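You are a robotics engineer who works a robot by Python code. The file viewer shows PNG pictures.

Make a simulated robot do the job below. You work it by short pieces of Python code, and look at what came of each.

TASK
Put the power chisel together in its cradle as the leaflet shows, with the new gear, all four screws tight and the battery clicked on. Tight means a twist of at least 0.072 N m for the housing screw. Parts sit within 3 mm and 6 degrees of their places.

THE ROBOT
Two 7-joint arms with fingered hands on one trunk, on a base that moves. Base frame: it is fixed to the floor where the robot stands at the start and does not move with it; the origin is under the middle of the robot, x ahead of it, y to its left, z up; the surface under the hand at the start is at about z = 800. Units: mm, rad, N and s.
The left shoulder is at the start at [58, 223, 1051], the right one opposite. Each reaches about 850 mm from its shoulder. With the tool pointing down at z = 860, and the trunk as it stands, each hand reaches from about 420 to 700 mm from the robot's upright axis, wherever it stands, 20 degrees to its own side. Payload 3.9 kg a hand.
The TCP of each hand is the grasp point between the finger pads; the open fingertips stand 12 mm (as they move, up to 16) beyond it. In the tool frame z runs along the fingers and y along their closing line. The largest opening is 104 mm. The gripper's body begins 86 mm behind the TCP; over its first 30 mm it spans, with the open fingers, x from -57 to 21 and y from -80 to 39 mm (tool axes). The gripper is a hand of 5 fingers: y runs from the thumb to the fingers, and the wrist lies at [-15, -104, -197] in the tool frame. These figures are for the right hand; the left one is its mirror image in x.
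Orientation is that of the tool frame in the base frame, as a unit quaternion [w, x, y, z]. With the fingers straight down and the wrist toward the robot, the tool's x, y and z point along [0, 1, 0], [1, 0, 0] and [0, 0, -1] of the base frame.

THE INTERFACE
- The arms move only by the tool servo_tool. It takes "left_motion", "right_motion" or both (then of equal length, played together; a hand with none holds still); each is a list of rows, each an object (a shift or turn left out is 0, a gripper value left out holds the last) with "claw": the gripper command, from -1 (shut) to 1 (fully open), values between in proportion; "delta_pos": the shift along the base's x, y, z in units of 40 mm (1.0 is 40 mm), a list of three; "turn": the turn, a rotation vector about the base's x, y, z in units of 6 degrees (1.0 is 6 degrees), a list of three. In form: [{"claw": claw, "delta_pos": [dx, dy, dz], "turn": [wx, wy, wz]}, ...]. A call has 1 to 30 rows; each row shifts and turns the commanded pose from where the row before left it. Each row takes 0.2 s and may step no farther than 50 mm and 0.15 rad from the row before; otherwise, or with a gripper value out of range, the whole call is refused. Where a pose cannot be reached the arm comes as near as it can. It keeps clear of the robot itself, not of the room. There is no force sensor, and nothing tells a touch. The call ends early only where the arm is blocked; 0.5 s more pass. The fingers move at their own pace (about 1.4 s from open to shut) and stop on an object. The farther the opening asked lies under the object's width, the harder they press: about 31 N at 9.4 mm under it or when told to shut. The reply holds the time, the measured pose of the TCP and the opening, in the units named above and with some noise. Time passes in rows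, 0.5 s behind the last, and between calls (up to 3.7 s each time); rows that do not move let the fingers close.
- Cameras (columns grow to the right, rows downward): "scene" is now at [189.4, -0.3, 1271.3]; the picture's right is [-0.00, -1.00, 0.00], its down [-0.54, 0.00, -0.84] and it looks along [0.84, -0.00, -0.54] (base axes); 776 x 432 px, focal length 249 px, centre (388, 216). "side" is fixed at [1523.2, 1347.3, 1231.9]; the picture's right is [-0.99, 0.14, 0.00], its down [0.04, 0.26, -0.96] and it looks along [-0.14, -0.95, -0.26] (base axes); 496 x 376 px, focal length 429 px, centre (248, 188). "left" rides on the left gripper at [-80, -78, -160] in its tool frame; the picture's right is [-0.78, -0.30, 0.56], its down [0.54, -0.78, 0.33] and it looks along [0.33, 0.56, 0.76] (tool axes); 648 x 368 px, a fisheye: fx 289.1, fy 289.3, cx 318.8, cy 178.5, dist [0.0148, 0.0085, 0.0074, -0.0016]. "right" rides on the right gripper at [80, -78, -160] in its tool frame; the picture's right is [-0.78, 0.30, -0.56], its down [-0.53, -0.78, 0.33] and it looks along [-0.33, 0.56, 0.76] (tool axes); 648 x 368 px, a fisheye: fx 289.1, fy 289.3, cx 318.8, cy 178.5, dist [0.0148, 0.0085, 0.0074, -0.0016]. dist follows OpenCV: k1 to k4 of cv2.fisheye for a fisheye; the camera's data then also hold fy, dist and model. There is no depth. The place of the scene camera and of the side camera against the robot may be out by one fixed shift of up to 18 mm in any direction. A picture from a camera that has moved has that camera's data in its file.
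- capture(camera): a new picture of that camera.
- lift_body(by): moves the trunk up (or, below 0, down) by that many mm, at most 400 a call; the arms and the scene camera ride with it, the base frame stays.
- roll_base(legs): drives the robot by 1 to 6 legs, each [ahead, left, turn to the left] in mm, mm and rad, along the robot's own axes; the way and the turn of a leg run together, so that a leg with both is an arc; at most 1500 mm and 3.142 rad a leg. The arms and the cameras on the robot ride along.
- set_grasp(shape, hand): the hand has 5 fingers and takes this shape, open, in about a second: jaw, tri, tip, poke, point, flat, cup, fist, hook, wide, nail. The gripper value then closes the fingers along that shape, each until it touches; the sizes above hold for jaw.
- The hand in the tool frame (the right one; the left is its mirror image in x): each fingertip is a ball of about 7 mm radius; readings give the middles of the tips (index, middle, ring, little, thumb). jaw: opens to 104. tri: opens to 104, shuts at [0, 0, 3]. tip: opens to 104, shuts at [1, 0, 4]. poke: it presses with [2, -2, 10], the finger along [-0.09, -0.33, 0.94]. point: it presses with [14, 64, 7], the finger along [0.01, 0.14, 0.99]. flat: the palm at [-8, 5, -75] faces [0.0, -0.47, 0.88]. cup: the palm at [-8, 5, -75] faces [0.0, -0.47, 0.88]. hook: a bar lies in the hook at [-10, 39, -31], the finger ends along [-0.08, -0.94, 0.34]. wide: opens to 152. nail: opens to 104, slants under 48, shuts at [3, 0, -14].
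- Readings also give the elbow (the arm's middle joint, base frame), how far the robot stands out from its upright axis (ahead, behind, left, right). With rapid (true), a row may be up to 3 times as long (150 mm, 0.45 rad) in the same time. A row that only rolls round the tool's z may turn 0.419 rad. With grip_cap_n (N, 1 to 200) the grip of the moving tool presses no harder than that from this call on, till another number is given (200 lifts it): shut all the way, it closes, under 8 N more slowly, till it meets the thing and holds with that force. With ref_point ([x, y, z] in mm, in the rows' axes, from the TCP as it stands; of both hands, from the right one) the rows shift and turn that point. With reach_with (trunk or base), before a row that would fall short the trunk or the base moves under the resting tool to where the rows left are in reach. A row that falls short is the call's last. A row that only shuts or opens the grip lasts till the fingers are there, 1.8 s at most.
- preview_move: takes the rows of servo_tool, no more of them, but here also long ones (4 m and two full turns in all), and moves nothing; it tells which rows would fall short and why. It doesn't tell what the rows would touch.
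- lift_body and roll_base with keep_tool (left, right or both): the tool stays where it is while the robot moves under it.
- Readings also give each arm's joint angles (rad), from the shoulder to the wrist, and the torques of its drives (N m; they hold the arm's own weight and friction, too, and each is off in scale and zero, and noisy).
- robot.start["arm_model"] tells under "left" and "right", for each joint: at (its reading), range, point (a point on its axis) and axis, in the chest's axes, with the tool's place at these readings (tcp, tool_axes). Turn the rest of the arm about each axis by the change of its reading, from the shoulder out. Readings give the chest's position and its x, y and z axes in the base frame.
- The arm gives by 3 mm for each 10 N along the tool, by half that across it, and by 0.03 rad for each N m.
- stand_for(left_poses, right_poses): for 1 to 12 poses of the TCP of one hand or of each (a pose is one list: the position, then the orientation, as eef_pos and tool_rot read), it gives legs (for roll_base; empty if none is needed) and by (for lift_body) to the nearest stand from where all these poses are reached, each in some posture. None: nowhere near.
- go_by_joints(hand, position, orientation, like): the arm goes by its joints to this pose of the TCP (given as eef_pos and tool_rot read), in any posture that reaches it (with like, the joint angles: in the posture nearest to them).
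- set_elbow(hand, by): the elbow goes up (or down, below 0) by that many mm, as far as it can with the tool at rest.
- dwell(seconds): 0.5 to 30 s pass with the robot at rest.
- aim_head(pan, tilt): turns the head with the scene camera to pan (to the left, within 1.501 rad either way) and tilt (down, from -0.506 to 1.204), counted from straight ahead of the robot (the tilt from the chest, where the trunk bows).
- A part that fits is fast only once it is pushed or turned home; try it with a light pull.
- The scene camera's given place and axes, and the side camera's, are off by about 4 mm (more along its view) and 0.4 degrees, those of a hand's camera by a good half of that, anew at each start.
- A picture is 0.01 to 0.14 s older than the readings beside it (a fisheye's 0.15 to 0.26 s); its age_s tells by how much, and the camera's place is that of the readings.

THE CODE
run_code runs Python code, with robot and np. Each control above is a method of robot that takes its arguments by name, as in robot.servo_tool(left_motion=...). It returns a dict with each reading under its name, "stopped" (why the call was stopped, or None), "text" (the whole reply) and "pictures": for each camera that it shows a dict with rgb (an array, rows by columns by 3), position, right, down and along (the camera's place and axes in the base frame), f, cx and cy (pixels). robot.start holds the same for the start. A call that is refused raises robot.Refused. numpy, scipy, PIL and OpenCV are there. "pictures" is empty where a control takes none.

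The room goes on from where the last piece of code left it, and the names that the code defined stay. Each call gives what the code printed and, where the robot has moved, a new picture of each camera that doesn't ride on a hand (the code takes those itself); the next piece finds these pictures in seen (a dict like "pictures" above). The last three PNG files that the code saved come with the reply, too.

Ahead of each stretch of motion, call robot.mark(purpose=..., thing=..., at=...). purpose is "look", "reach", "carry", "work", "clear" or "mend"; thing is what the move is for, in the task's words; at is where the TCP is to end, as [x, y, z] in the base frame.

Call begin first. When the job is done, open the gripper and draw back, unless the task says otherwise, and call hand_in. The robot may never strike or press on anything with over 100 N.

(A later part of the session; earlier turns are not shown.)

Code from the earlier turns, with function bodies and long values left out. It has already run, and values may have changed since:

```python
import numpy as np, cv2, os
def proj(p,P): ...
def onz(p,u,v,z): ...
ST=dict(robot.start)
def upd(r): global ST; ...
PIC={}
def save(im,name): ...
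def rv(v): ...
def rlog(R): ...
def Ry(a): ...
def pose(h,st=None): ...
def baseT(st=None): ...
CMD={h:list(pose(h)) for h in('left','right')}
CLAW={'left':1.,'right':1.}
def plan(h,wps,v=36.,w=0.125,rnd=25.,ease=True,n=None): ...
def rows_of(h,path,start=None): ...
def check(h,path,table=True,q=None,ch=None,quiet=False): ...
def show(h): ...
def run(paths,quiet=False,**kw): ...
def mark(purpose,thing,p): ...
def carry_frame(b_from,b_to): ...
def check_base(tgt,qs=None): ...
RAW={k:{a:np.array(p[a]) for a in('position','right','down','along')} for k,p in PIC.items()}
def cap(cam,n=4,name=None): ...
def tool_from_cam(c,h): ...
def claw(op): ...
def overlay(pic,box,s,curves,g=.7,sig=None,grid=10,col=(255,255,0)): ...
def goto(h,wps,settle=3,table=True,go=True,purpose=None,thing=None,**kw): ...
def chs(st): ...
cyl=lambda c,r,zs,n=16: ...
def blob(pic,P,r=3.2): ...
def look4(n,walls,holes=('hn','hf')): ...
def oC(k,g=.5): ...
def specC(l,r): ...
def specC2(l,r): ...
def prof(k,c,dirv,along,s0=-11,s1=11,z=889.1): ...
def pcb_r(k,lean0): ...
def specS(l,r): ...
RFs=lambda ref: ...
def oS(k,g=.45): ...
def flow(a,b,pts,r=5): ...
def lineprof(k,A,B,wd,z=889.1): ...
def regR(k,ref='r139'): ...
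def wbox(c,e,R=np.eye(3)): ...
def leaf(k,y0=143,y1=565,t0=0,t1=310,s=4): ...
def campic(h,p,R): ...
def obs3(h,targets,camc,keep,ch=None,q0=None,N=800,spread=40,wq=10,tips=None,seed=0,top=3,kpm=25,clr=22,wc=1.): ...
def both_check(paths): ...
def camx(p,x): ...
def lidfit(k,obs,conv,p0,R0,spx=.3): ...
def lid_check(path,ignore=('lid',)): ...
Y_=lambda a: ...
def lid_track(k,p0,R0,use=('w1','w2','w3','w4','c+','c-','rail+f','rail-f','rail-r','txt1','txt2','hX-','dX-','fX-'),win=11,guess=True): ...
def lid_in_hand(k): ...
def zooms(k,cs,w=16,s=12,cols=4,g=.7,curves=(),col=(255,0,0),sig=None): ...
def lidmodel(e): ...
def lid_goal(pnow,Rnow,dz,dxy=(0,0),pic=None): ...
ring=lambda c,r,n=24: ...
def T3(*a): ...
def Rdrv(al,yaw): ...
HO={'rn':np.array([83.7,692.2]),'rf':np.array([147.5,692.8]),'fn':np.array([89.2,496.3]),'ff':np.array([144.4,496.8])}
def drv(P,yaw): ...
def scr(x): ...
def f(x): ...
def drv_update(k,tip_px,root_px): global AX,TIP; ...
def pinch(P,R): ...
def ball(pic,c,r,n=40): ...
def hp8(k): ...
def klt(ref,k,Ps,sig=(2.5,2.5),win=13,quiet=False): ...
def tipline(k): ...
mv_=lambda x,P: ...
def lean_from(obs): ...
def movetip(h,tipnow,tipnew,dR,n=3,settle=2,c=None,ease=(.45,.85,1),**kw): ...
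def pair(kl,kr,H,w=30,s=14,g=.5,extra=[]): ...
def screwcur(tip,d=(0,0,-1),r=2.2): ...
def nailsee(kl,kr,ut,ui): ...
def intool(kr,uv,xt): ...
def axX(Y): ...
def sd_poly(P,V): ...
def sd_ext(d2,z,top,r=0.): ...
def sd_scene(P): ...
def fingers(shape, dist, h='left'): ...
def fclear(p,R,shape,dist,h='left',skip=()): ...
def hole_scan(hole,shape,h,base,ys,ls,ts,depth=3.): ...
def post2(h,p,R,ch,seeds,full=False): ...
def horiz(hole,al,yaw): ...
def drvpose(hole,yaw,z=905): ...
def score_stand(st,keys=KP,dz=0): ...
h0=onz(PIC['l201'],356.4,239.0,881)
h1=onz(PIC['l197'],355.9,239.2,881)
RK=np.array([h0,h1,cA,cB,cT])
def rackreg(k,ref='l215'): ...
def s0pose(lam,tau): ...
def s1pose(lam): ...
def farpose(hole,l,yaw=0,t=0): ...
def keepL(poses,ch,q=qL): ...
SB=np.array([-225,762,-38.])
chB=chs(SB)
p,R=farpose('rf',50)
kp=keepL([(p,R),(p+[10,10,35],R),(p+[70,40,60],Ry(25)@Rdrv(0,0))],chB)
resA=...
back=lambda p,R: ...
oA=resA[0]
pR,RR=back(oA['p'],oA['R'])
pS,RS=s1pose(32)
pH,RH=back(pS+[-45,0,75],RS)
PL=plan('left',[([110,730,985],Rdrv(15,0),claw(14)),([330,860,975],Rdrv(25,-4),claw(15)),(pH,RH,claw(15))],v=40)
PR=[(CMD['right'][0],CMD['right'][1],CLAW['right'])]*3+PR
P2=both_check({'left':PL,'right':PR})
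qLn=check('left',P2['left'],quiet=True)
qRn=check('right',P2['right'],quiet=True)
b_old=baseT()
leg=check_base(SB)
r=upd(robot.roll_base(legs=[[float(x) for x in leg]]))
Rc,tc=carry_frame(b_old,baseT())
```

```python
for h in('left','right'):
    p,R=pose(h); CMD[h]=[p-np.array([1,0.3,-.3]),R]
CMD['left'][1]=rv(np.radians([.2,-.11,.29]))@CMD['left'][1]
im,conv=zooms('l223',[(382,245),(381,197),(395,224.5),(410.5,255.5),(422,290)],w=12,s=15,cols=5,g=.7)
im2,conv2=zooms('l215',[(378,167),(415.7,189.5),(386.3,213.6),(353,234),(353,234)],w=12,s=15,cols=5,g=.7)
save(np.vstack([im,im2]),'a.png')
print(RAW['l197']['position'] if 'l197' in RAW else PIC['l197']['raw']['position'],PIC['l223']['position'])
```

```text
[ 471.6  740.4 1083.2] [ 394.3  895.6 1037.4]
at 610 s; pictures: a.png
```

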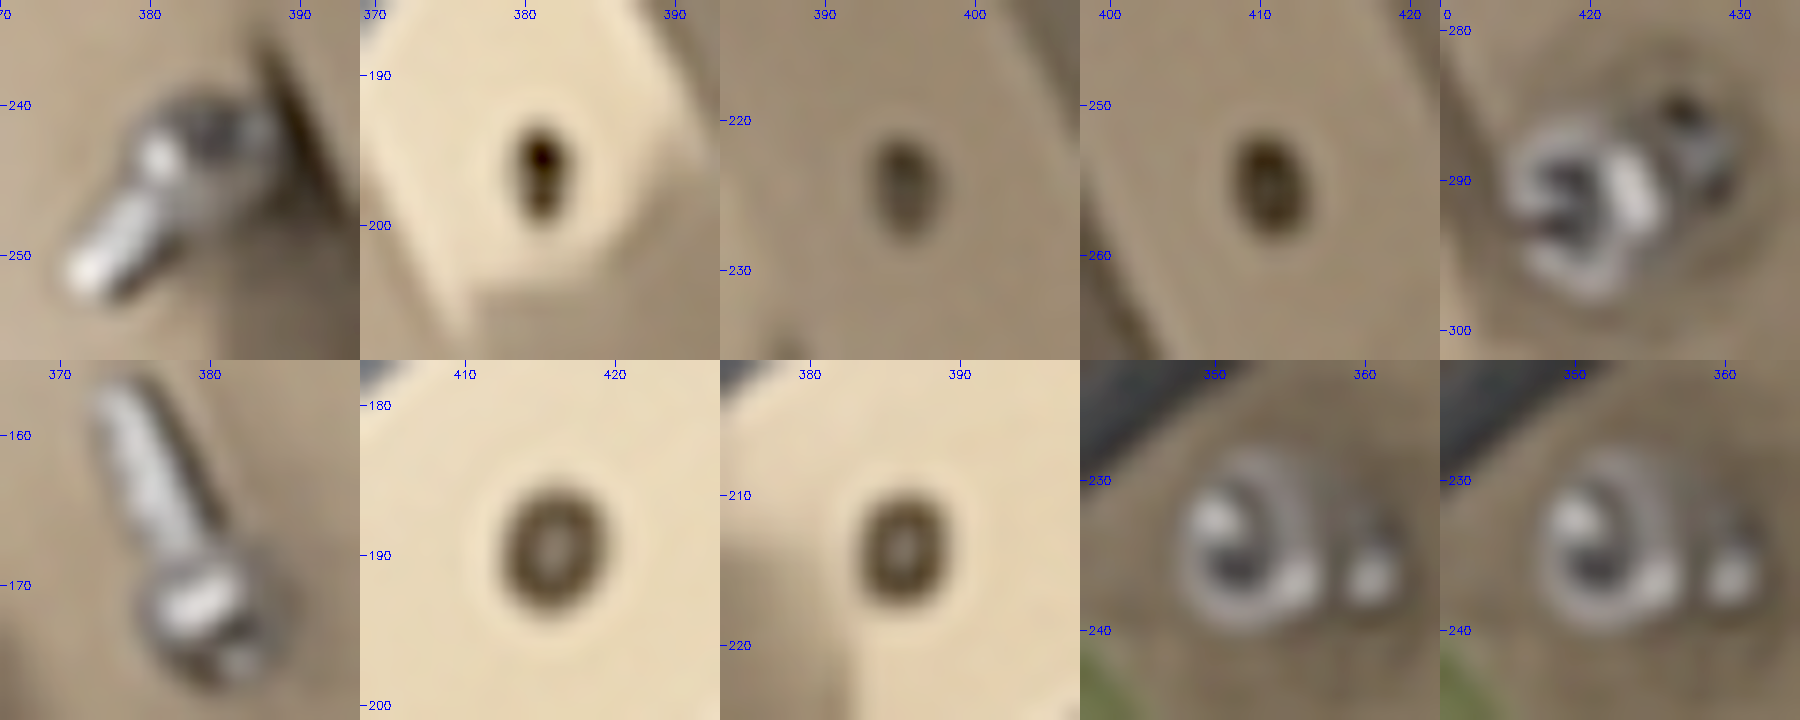

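```python
def scr(hc,d):
    d=np.array(d,float); d/=np.linalg.norm(d); a=np.cross(d,[0,0.01,1.]); a/=np.linalg.norm(a); b=np.cross(d,a); hc=np.array(hc,float)
    rg=lambda c,r,n=20:np.array([c+r*(a*np.cos(t)+b*np.sin(t)) for t in np.linspace(0,2*np.pi,n,endpoint=False)])
    return [rg(hc-1.6*d,4.5),rg(hc+1.6*d,4.5),rg(hc+17.6*d,2.5,12)]
hA,tA=onz(PIC['l215'],380,172,864.6),onz(PIC['l215'],374.6,157.5,862.5); hB,tB=onz(PIC['l223'],383.6,243.5,864.6),onz(PIC['l223'],376.4,250.8,862.5)
print(hA,tA,np.linalg.norm(tA-hA),hB,tB,np.linalg.norm(tB-hB))
print([onz(PIC['l223'],*uv,881).round(1) for uv in((381.1,196.8),(395.4,224.5),(410.6,255.5))],h0,h1)
save(np.hstack([zooms(k_,[proj(PIC[k_],((a+b)/2)[None])[0]],w=15,s=26,cols=1,g=.6,curves=scr(a,b-a))[0] for k_,a,b in(('l215',hA,tA),('l223',hB,tB))]),'a.png')
```

```text
[591.7 816.9 864.6] [607.3 816.  862.5] 15.78798727353691 [586.6 816.6 864.6] [602.7 816.3 862.5] 16.214180045426303
[array([547.3, 791.2, 881. ]), array([546.5, 818.9, 881. ]), array([546. , 846.9, 881. ])] [552.5 792.  881. ] [551.7 819.6 881. ]
at 610 s; pictures: a.png
```

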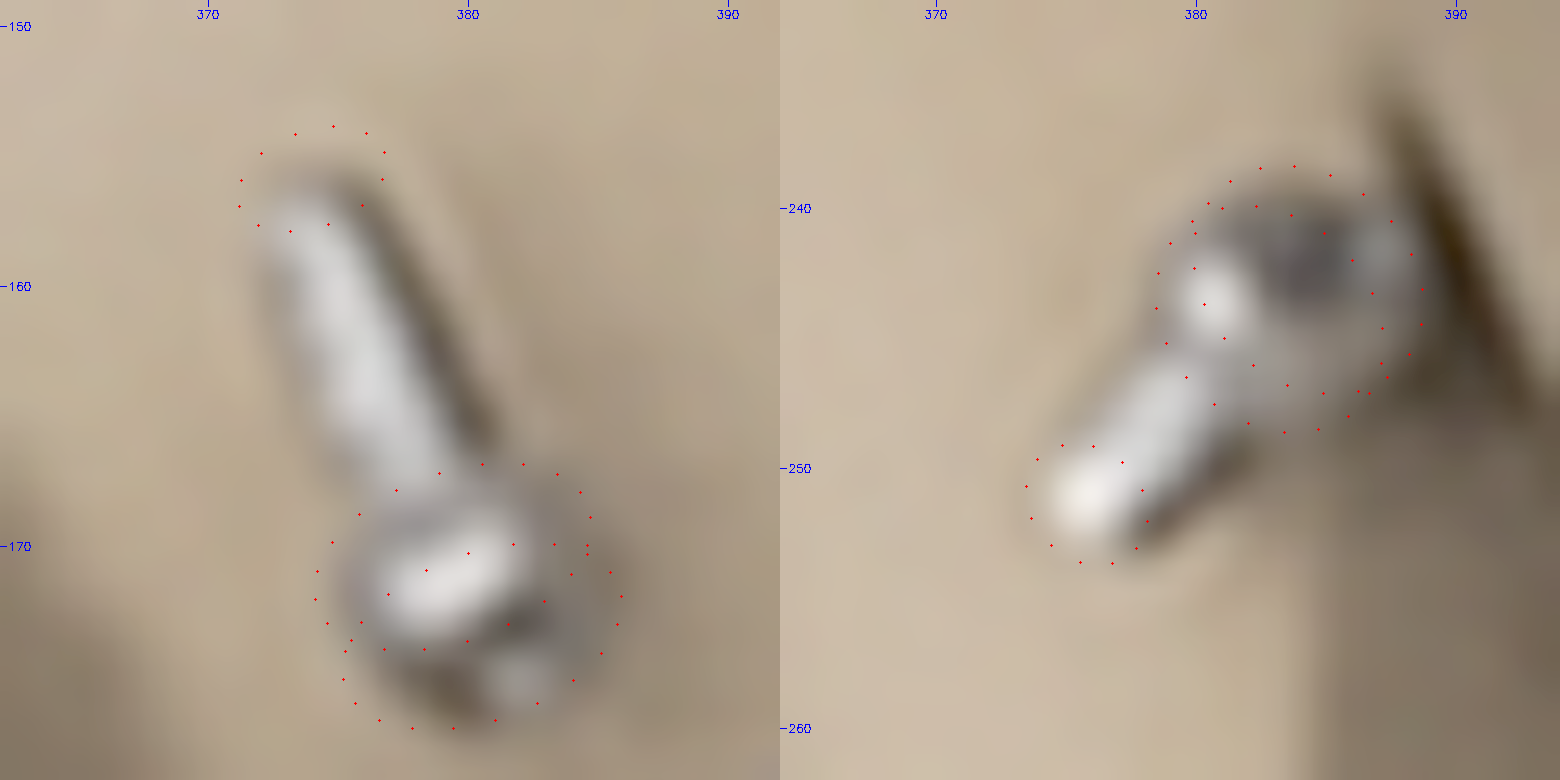

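```python
pt,Rt=tool_from_cam(PIC['l223'],'left'); off=pt-CMD['left'][0]; print('off',off,np.degrees(rlog(Rt@CMD['left'][1].T)))
RS=Rdrv(28,-2); NC=np.array([-3,-1.5,-4.1]); tg=np.array([596.7,816.3,861.6]); pS=tg-RS@NC-off; print(pS)
mark('mend','fallen housing screw',pS)
upd(robot.set_grasp(shape='nail',hand='left')); CLAW['left']=1
path=goto('left',[(pS+[-6,0,42],RS,claw(30),14),(pS+[0,0,14],RS,claw(15),7)],settle=4)
print(ST['left_fingertips']); cap('left',6,'l224'); k='l224'
pt,Rt=tool_from_cam(PIC[k],'left'); print(pt,'NC',pt+Rt@NC)
save(overlay(PIC[k],(280,180,420,300),9,scr(hB,tB-hB)+[np.array([pt+Rt@(NC+[0,y,0]) for y in np.linspace(-10,10,21)])],col=(255,0,0),g=.6),'a.png')
```

```text
off [ 0.8 -1.4 -0.7] [-0.2  0.  -0.2]
[600.4 816.  860.1]
left 15 rows; ik err 0.0 q [  74.   48.  -96.   27.  146.  -46. -111.] {'wall': (38.0, 15, 9), 'table': (4.0, 16, 10)}
left at [601.6 816.5 872.7] rot [ 21.1 -22.6 -90. ] err [ 1.2  0.5 -1.4] [-0.47, 0.23, -0.06] open 15.2 q [  71.   49.  -87.   28.  139.  -46. -109.] elbow [ 239.  983. 1144.] t 614.7
[[-2.8, 15.1, -13.2], [9.5, -3.8, -46.9], [25.0, -6.9, -55.6], [35.9, -8.6, -60.8], [-2.2, -15.8, -15.0]]
[600.7 815.  874. ] NC [596.1 816.7 876.2]
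at 615 s; pictures: scene, side, a.png
```

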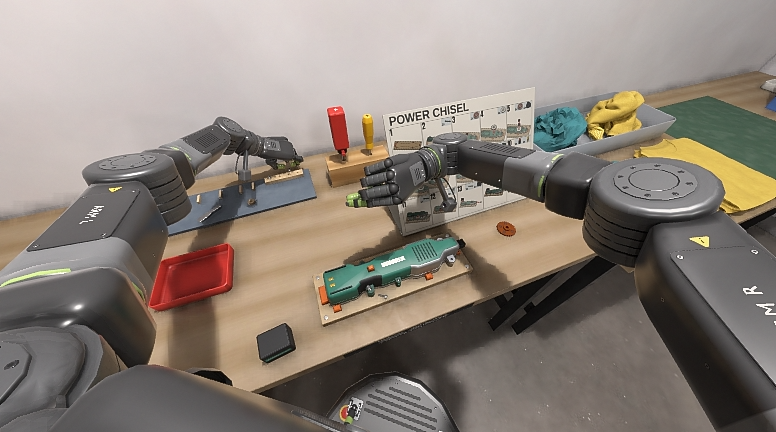

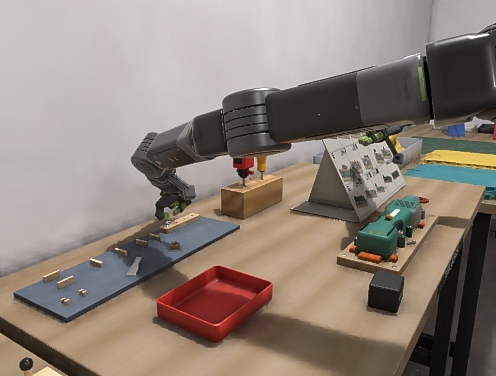

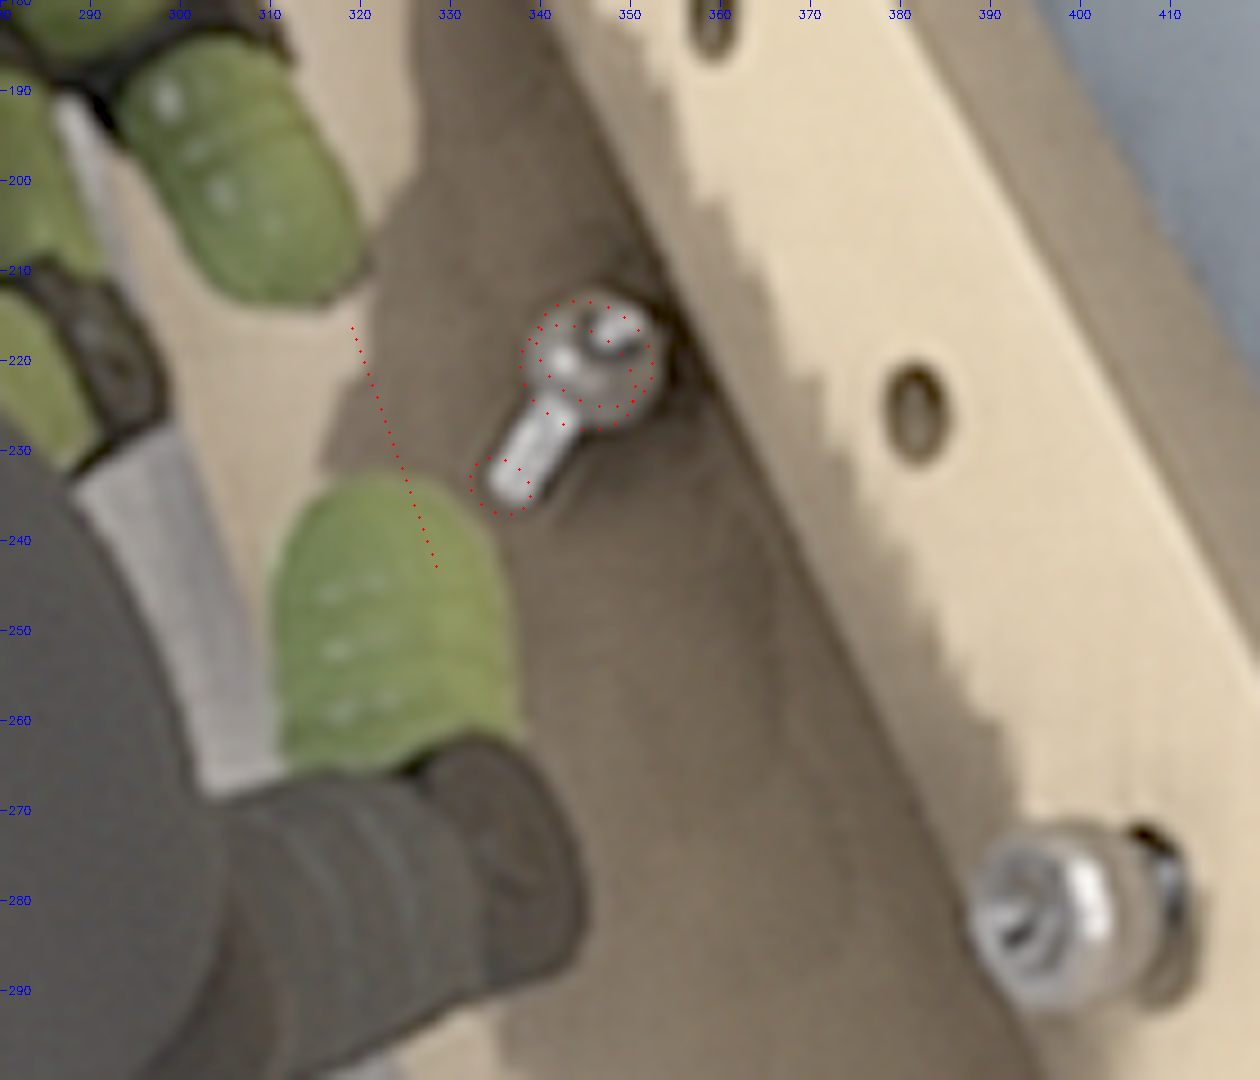

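```python
p0=CMD['left'][0].copy(); pg=p0+[0.2,-0.2,-15.2]; mark('mend','fallen housing screw',pg)
run({'left':[(np.r_[pg[:2],pg[2]+(p0[2]-pg[2])*b],RS,claw(15)) for b in (.65,.35,.14,.04,0,0)]},grip_cap_n=4)
print(ST['left_fingertips']); cap('left',6,'l225'); k='l225'
RK2=np.array([[547.3,791.2,881],[546.5,818.9,881],[546,846.9,881],[545,875,888],[586.6,816.6,864.6],[560,775,881],[535.4,774.3,881]])
klt('l224',k,RK2,sig=(2,1.2)); pt,Rt=tool_from_cam(PIC[k],'left'); print(pt,'NC',pt+Rt@NC)
save(np.hstack([overlay(PIC[k],(290,185,370,275),10,c_,col=(255,0,0),g=.55) for c_ in(scr(hB,tB-hB)+[np.array([pt+Rt@(NC+[0,y,-1.5]) for y in np.linspace(-10,10,21)])],[])]),'a.png')
```

```text
left at [602.5 816.3 858.1] rot [ 21.1 -22.6 -90. ] err [ 1.9  0.5 -0.8] [-0.47, 0.23, -0.06] open 15.2 q [  70.   46.  -85.   22.  140.  -48. -113.] elbow [ 236.  965. 1132.] t 616.3
[[-2.8, 15.1, -13.2], [9.5, -3.8, -46.9], [25.0, -6.9, -55.6], [35.9, -8.6, -60.8], [-2.2, -15.8, -15.0]]
klt l225 7 of 7 med 0.14 [-2.   0.7 -0.2  0.6  0.3 -1. ] sd [0.3 0.2 0.3]
[601.3 814.4 858.7] NC [596.7 816.  860.9]
at 616 s; pictures: scene, side, a.png
```

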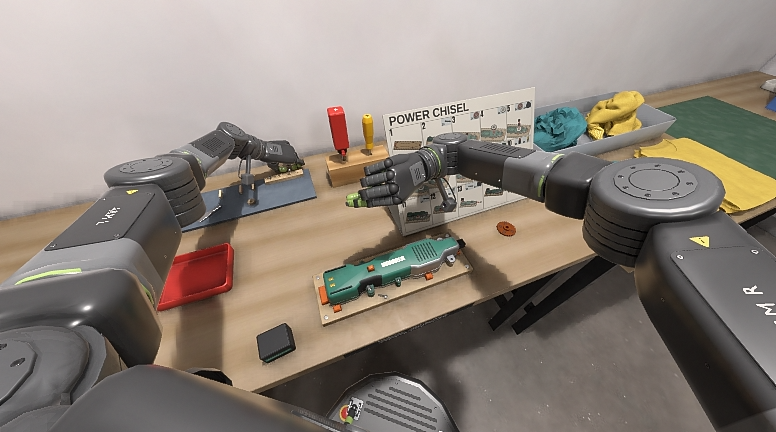

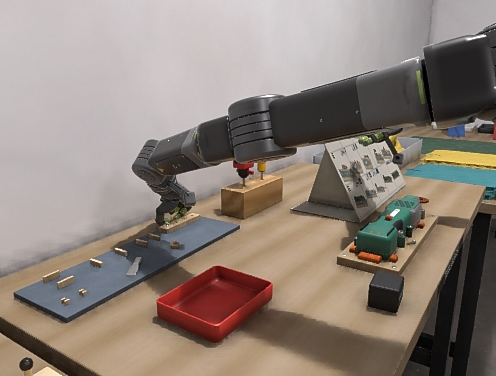

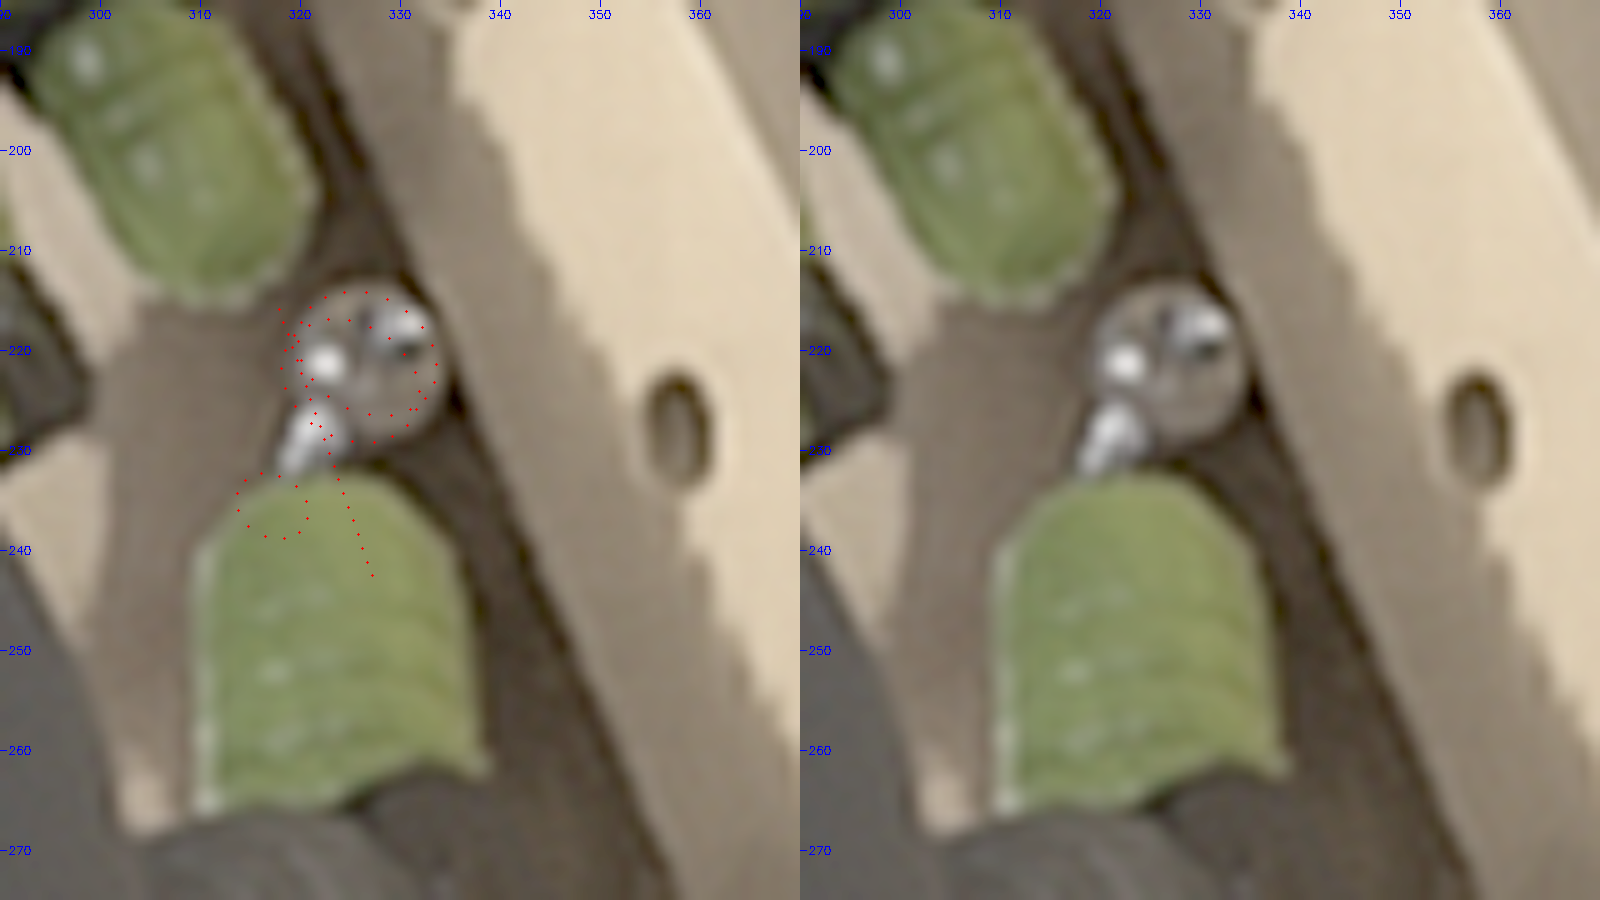

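```python
pg=CMD['left'][0]+[0,0,-1.8]
run({'left':[(pg,RS,claw(15))]*3})
print(ST['left_fingertips']); cap('left',6,'l226'); k='l226'
klt('l225',k,RK2,sig=(2,1.2)); pt,Rt=tool_from_cam(PIC[k],'left'); print(pt,'NC',pt+Rt@NC)
save(np.hstack([overlay(PIC[k_],(290,185,370,275),10,[],col=(255,0,0),g=.55) for k_ in('l225','l226')]),'a.png')
```

```text
left at [601.3 815.  858.2] rot [ 21.3 -22.7 -89.8] err [ 0.7 -0.7  1.1] [-0.42, 0.01, 0.06] open 15.2 q [  69.   45.  -85.   22.  140.  -48. -113.] elbow [ 236.  966. 1130.] t 616.9
[[-2.8, 15.1, -13.2], [9.5, -3.8, -46.9], [25.0, -6.9, -55.6], [35.9, -8.6, -60.8], [-2.2, -15.8, -15.0]]
klt l226 7 of 7 med 0.06 [-1.3  0.  -0.1 -0.6 -0.4  1.1] sd [0.3 0.2 0.2]
[601.1 814.9 857.2] NC [596.5 816.5 859.4]
at 617 s; pictures: scene, side, a.png
```

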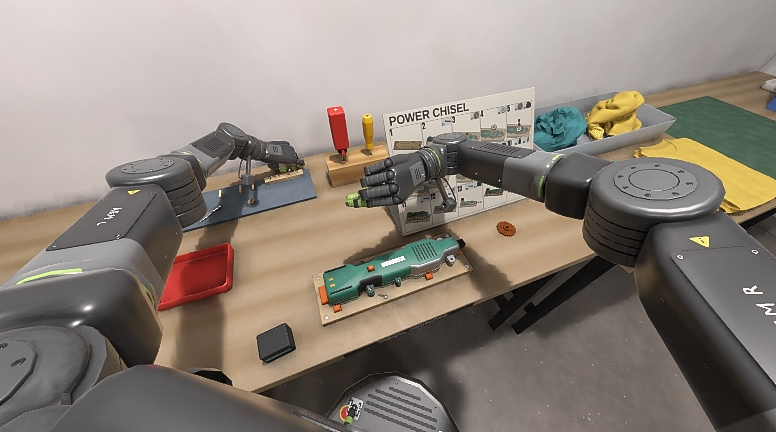

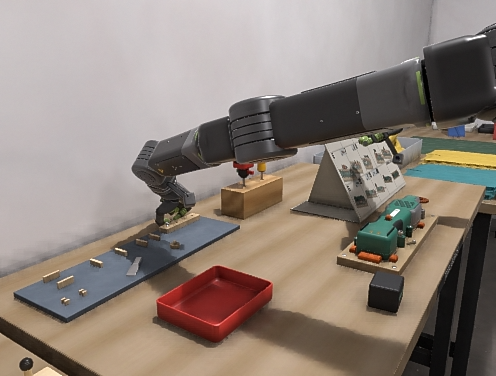

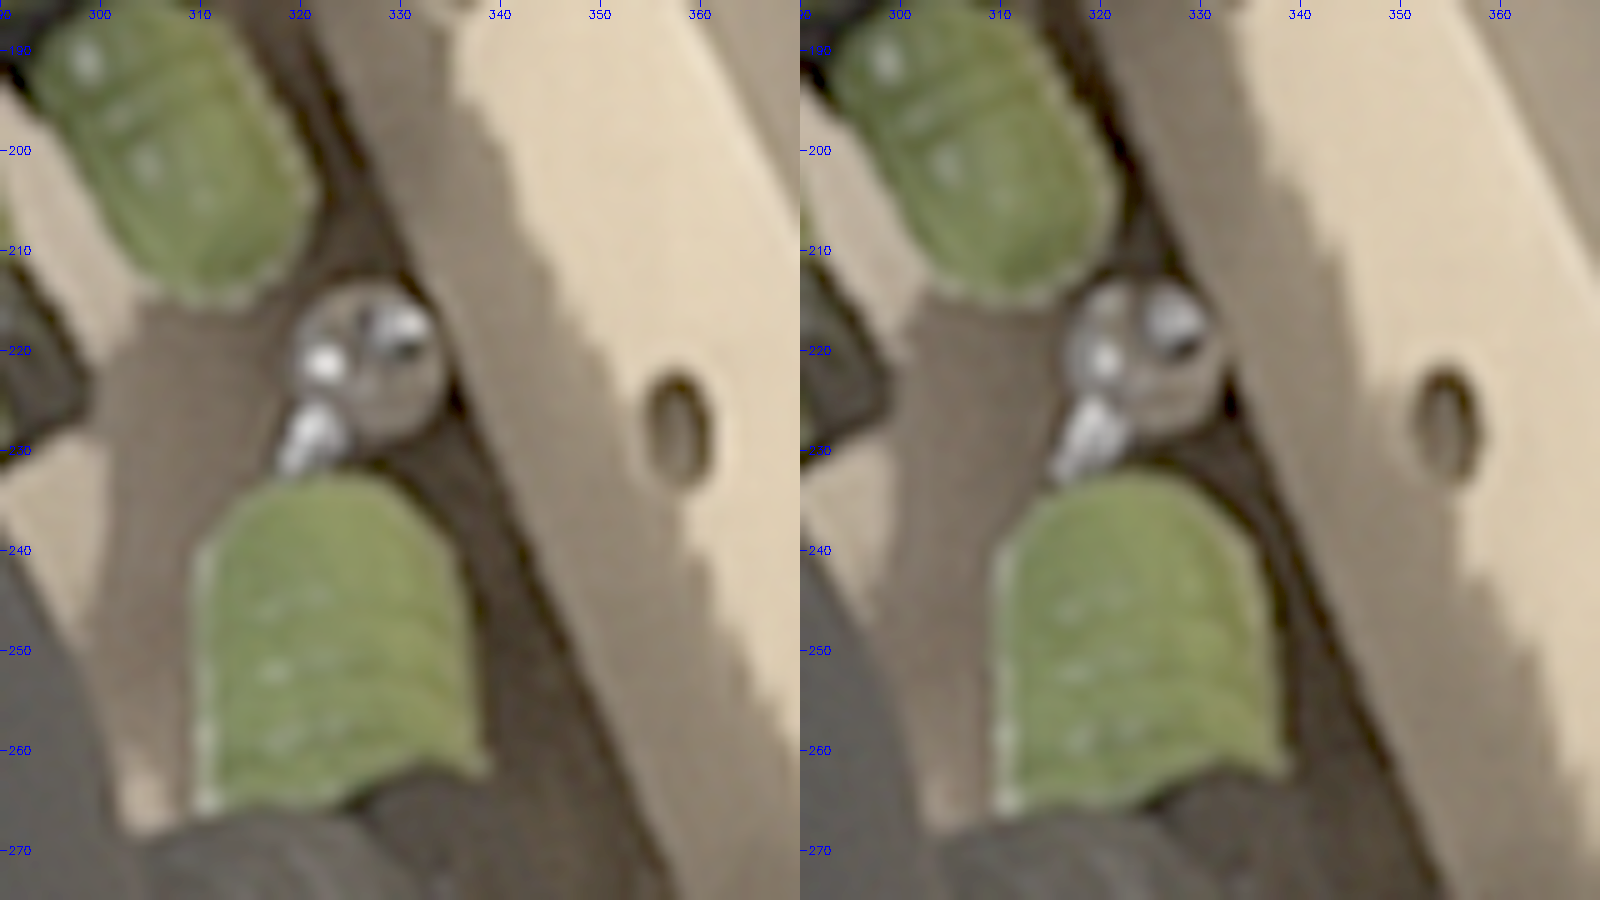

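```python
pg=CMD['left'][0]+[1.2,0,-0.6]
run({'left':[(pg,RS,claw(15))]*2},quiet=True,grip_cap_n=4)
run({'left':[(pg,RS,-1)]}); print(ST['left_fingertips']); cap('left',6,'l227')
p=CMD['left'][0]; mark('carry','housing screw',p+[0,0,45])
run({'left':[(p+[-.12*z,0,z],RS,-1) for z in(3,9,17,25,33,41,45)]}); print(ST['left_fingertips'])
cap('left',6,'l228'); cap('side',8,'d36'); cap('right',6,'r218')
save(np.hstack([overlay(PIC[k_],(290,185,370,275),10,[],col=(255,0,0),g=.55) for k_ in('l227','l228')]),'a.png')
pt,Rt=tool_from_cam(PIC['l228'],'left'); P=pt+Rt@NC
save(zooms('d36',[proj(PIC['d36'],P[None])[0]],w=14,s=18,cols=1,g=.8)[0],'b.png')
```

```text
left at [603.5 813.7 857.7] rot [ 21.2 -22.8 -89.9] err [ 1.7 -2.1  1.2] [-0.53, 0.09, -0.08] open 7.3 q [  69.   44.  -85.   19.  140.  -49. -114.] elbow [ 240.  960. 1130.] t 618.1
[[-4.3, 8.0, -14.1], [9.5, -3.8, -46.9], [25.0, -6.9, -55.6], [35.9, -8.6, -60.8], [-2.3, -8.9, -14.8]]
left at [596.1 814.6 901.4] rot [ 21.3 -22.9 -89.8] err [-0.4 -1.2 -0.1] [-0.52, -0.03, 0.04] open 0.2 q [  74.   54.  -88.   38.  133.  -45. -102.] elbow [ 237. 1013. 1158.] t 619.9
[[-4.3, 4.1, -14.3], [8.3, -2.8, -55.6], [25.3, -5.2, -61.6], [36.6, -7.0, -67.5], [-1.7, -6.3, -14.3]]
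at 620 s; pictures: scene, side, a.png, b.png
```

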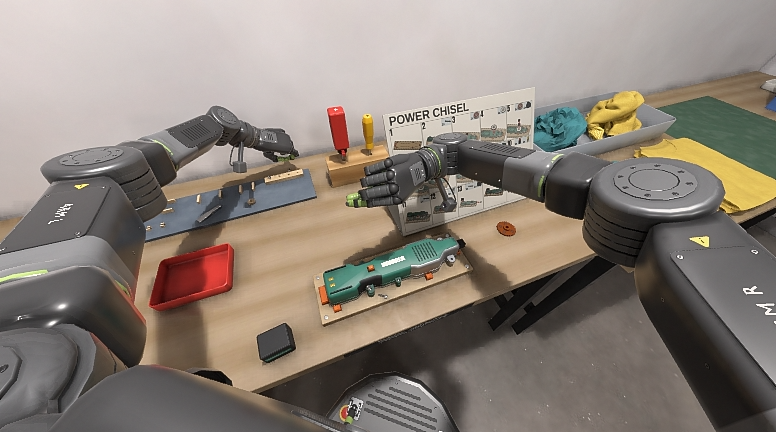

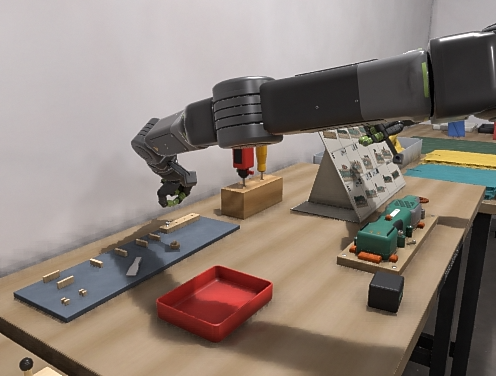

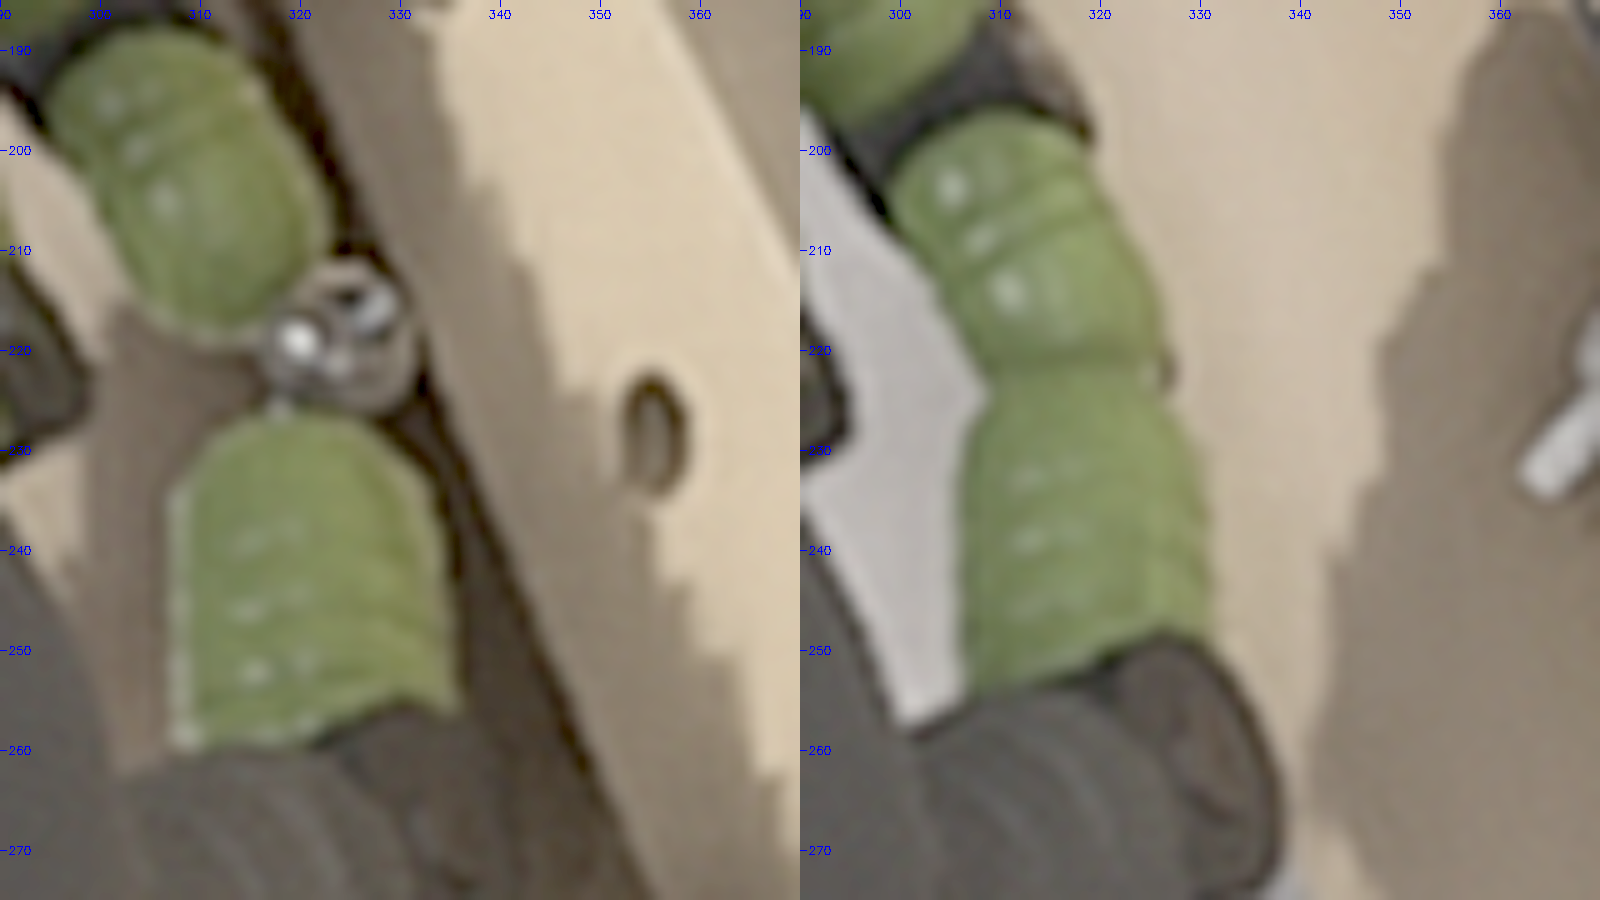

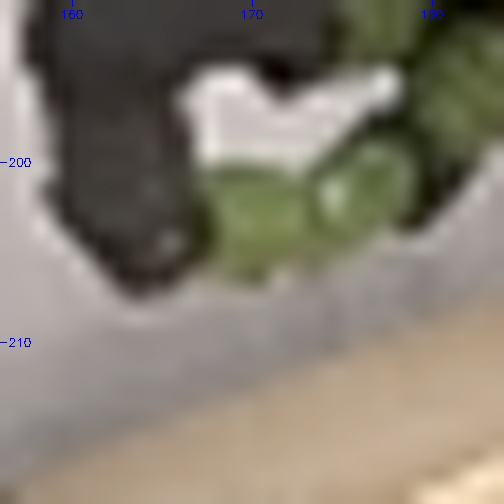

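```python
klt('l224','l228',RK2[[0,1,2,3,5,6]],sig=(2.5,1.2)); pt,Rt=tool_from_cam(PIC['l228'],'left'); print(pt,CMD['left'][0])
save(np.hstack([zooms('l228',[(372,226)],w=20,s=20,cols=1,g=.6,curves=c_)[0] for c_ in(scr(hB,tB-hB),[])]),'a.png')
```

```text
klt l228 5 of 6 med 0.1 [-0.3  0.2 -2.7  0.   0.   0. ] sd [0.3 0.2 0.3]
[596.2 815.1 899.8] [596.4 815.8 901.5]
at 620 s; pictures: a.png
```

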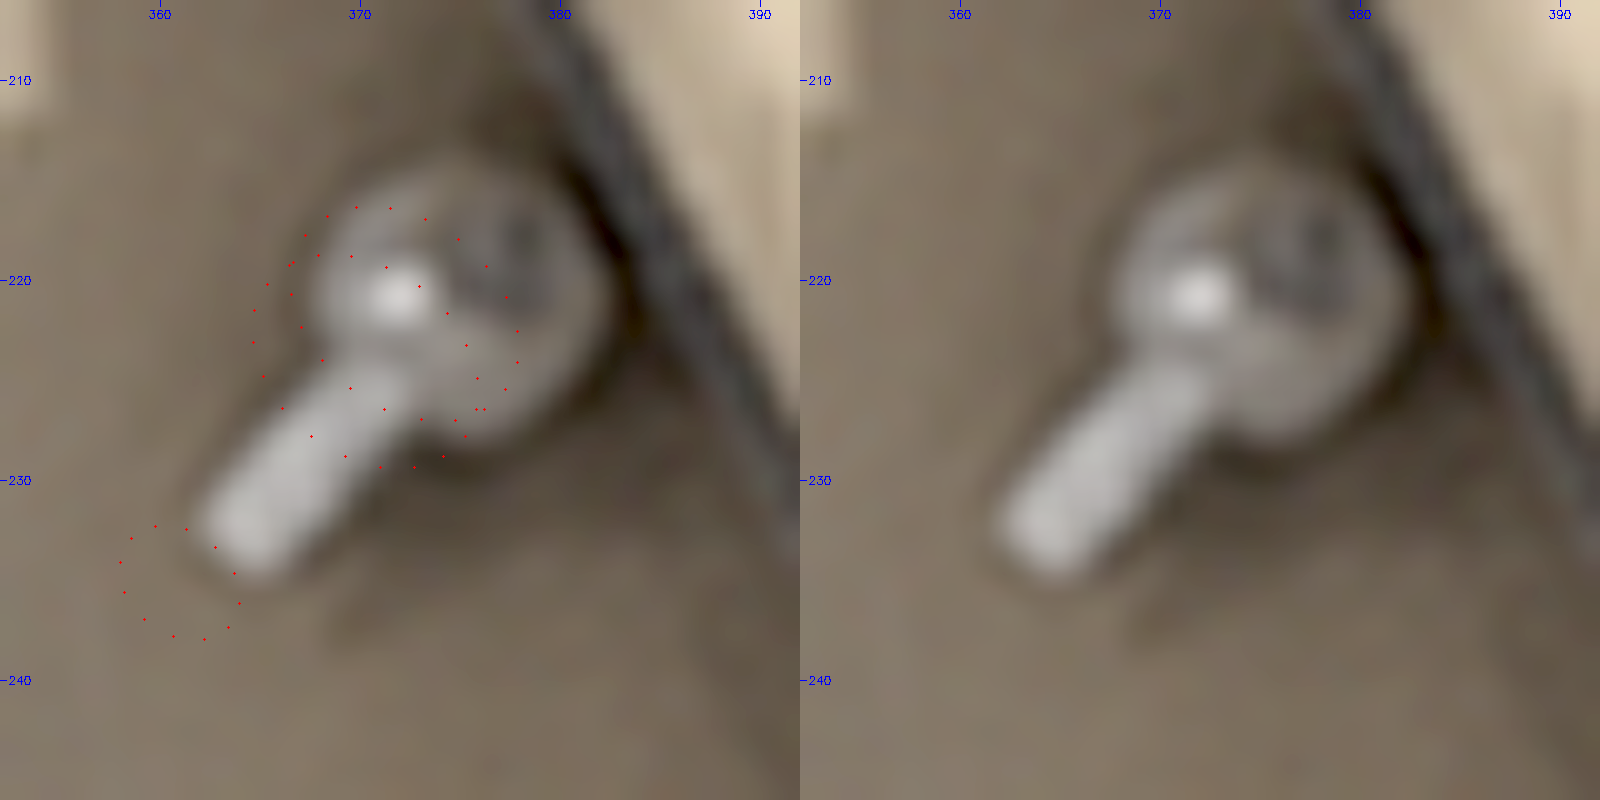

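```python
klt('l226','l227',RK2[[0,1,2,3,5,6]],sig=(2,1.2)); pt7,Rt7=tool_from_cam(PIC['l227'],'left'); print(pt7,'NC',pt7+Rt7@NC,'balls',pt7+Rt7@np.array([-3,-.5,-14.4]))
print('head in l227',onz(PIC['l227'],324.0,218.3,864.6),'l226',onz(PIC['l226'],324.4,220.6,864.6))
hC,tC=onz(PIC['l228'],374.9,220.6,864.6),onz(PIC['l228'],364.6,232.3,862.5); print(hC,tC)
# depth of the screw from the two far-apart views before it was touched
for kk,uv in(('l223',(383.6,243.5)),('l224',(346.0,220.4)),('l226',(324.4,220.6))): print(kk,PIC[kk]['position'].round(1),[onz(PIC[kk],*uv,z).round(1) for z in(862.6,864.6)])
print('tray corner',[onz(PIC['l223'],364.5,183,z).round(1) for z in(866,868)])
```

```text
klt l227 6 of 6 med 0.04 [-2.3  0.3 -0.3 -0.5  0.1  0.3] sd [0.2 0.2 0.2]
[601.5 814.  857. ] NC [597.  815.7 859.2] balls [592.2 815.  868.3]
head in l227 [585.2 814.8 864.6] l226 [585.6 816.8 864.6]
[582.5 817.4 864.6] [599.1 816.8 862.5]
l223 [ 394.3  895.6 1037.4] [array([588.9, 815.7, 862.6]), array([586.6, 816.6, 864.6])]
l224 [458.8 898.5 975.9] [array([588.1, 815.5, 862.6]), array([585.8, 817. , 864.6])]
l226 [459.2 898.5 959. ] [array([588.3, 815.1, 862.6]), array([585.6, 816.8, 864.6])]
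tray corner [array([574. , 755.7, 866. ]), array([571.9, 757.3, 868. ])]
at 620 s; pictures: none, as the robot has not moved
```

```python
hC,tC=onz(PIC['l228'],374.9,220.6,862.6),onz(PIC['l228'],364.6,232.3,860.5); print(hC,tC)
u=(tC-hC); u[2]=0; u/=np.linalg.norm(u); tg=np.r_[(hC+u*12.4)[:2],859.7]; print(tg)
pg=np.array([600.6,815.8,857.1])+(tg-np.array([596.5,816.5,859.4])); print(pg)   # from the command that gave l226
p0=CMD['left'][0].copy(); mark('mend','fallen housing screw',pg)
run({'left':[(np.r_[p0[:2]+(pg[:2]-p0[:2])*a,pg[2]+(p0[2]-pg[2])*b],RS,claw(14)) for a,b in ((.3,.9),(.6,.72),(1,.5),(1,.3),(1,.15),(1,.05),(1,0),(1,0),(1,0))]},grip_cap_n=40)
print(ST['left_fingertips']); cap('left',6,'l229'); k='l229'
klt('l226',k,RK2[[0,1,2,3,5,6]],sig=(2,1.2)); pt,Rt=tool_from_cam(PIC[k],'left'); print(pt,'NC',pt+Rt@NC)
save(np.hstack([overlay(PIC[k],(290,185,370,275),10,c_,col=(255,0,0),g=.55) for c_ in(scr(hC,tC-hC)+[np.array([pt+Rt@(NC+[0,y,-1.5]) for y in np.linspace(-10,10,21)])],[])]),'a.png')
```

```text
[584.4 816.3 862.6] [601.1 815.7 860.5]
[596.8 815.8 859.7]
[600.9 815.1 857.4]
left at [603.3 815.1 856.6] rot [ 21.4 -22.6 -89.8] err [ 2.4 -0.  -0.8] [-0.31, 0.05, 0.09] open 14.2 q [  69.   45.  -82.   20.  137.  -49. -113.] elbow [ 238.  960. 1129.] t 622.0
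[[-3.2, 14.0, -13.4], [7.3, -4.3, -48.2], [24.7, -7.2, -55.6], [37.3, -7.2, -61.7], [-2.8, -14.8, -15.1]]
klt l229 6 of 6 med 0.09 [-1.4  2.2  0.3  0.3  0.1 -0.2] sd [0.2 0.2 0.2]
[602.1 813.1 857.3] NC [597.6 814.7 859.5]
at 622 s; pictures: scene, side, a.png
```

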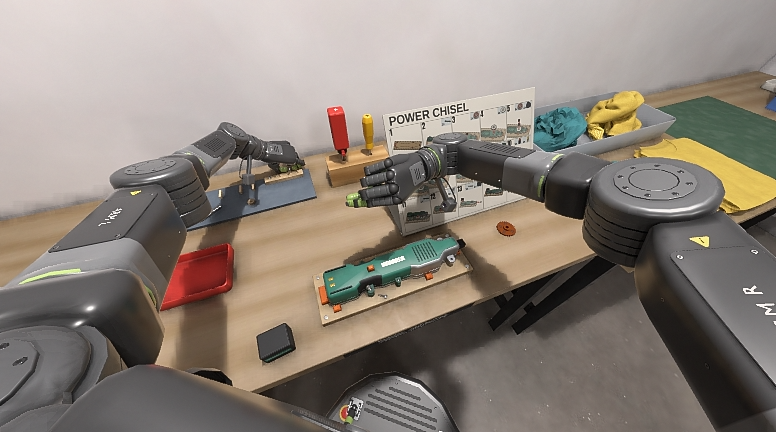

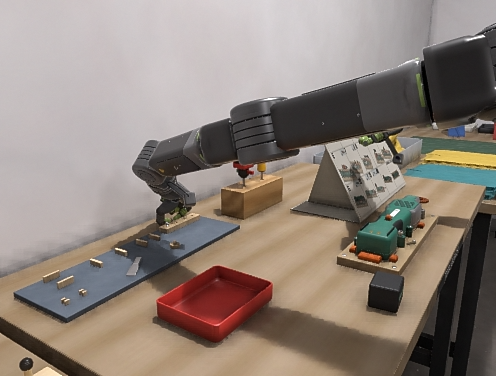

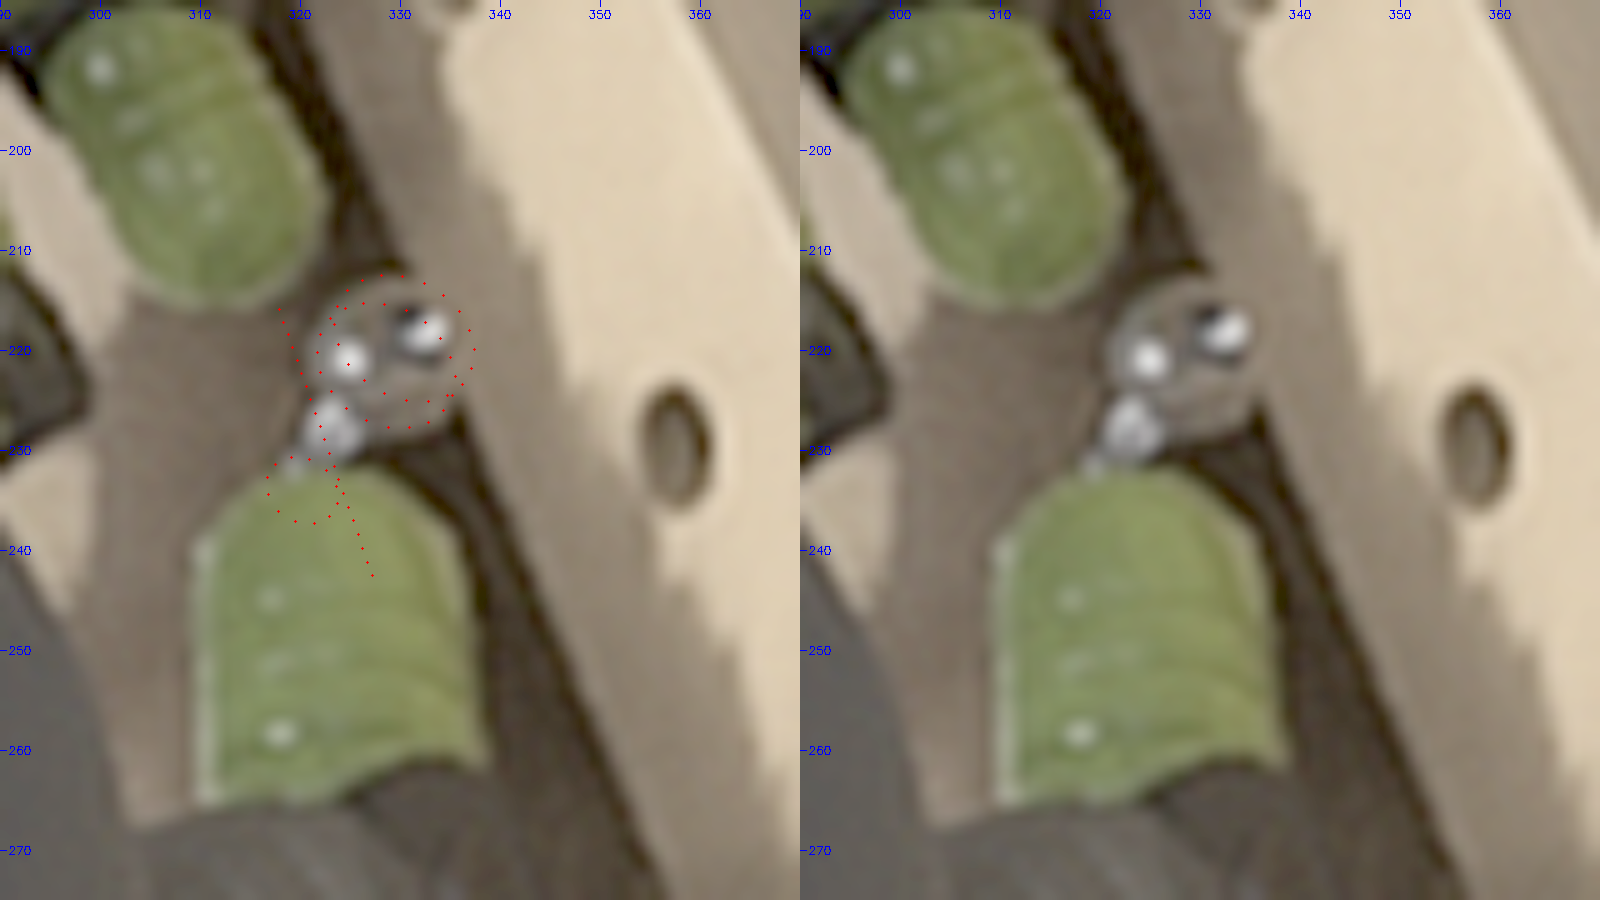

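```python
run({'left':[(pg,RS,-1)]*4},grip_cap_n=4); print(ST['left_fingertips']); cap('left',6,'l230')
save(overlay(PIC['l230'],(290,185,370,275),10,[],g=.55),'a.png')
```

```text
left at [602.  814.9 857.5] rot [ 21.4 -22.6 -89.8] err [ 1.1 -0.2  0.1] [-0.31, 0.05, 0.09] open 0.0 q [  69.   45.  -82.   21.  137.  -48. -113.] elbow [ 240.  965. 1133.] t 623.3
[[-3.7, 5.2, -14.1], [7.9, -4.4, -48.7], [25.1, -6.4, -56.6], [36.4, -7.8, -63.3], [-1.9, -9.8, -15.5]]
at 623 s; pictures: scene, side, a.png
```

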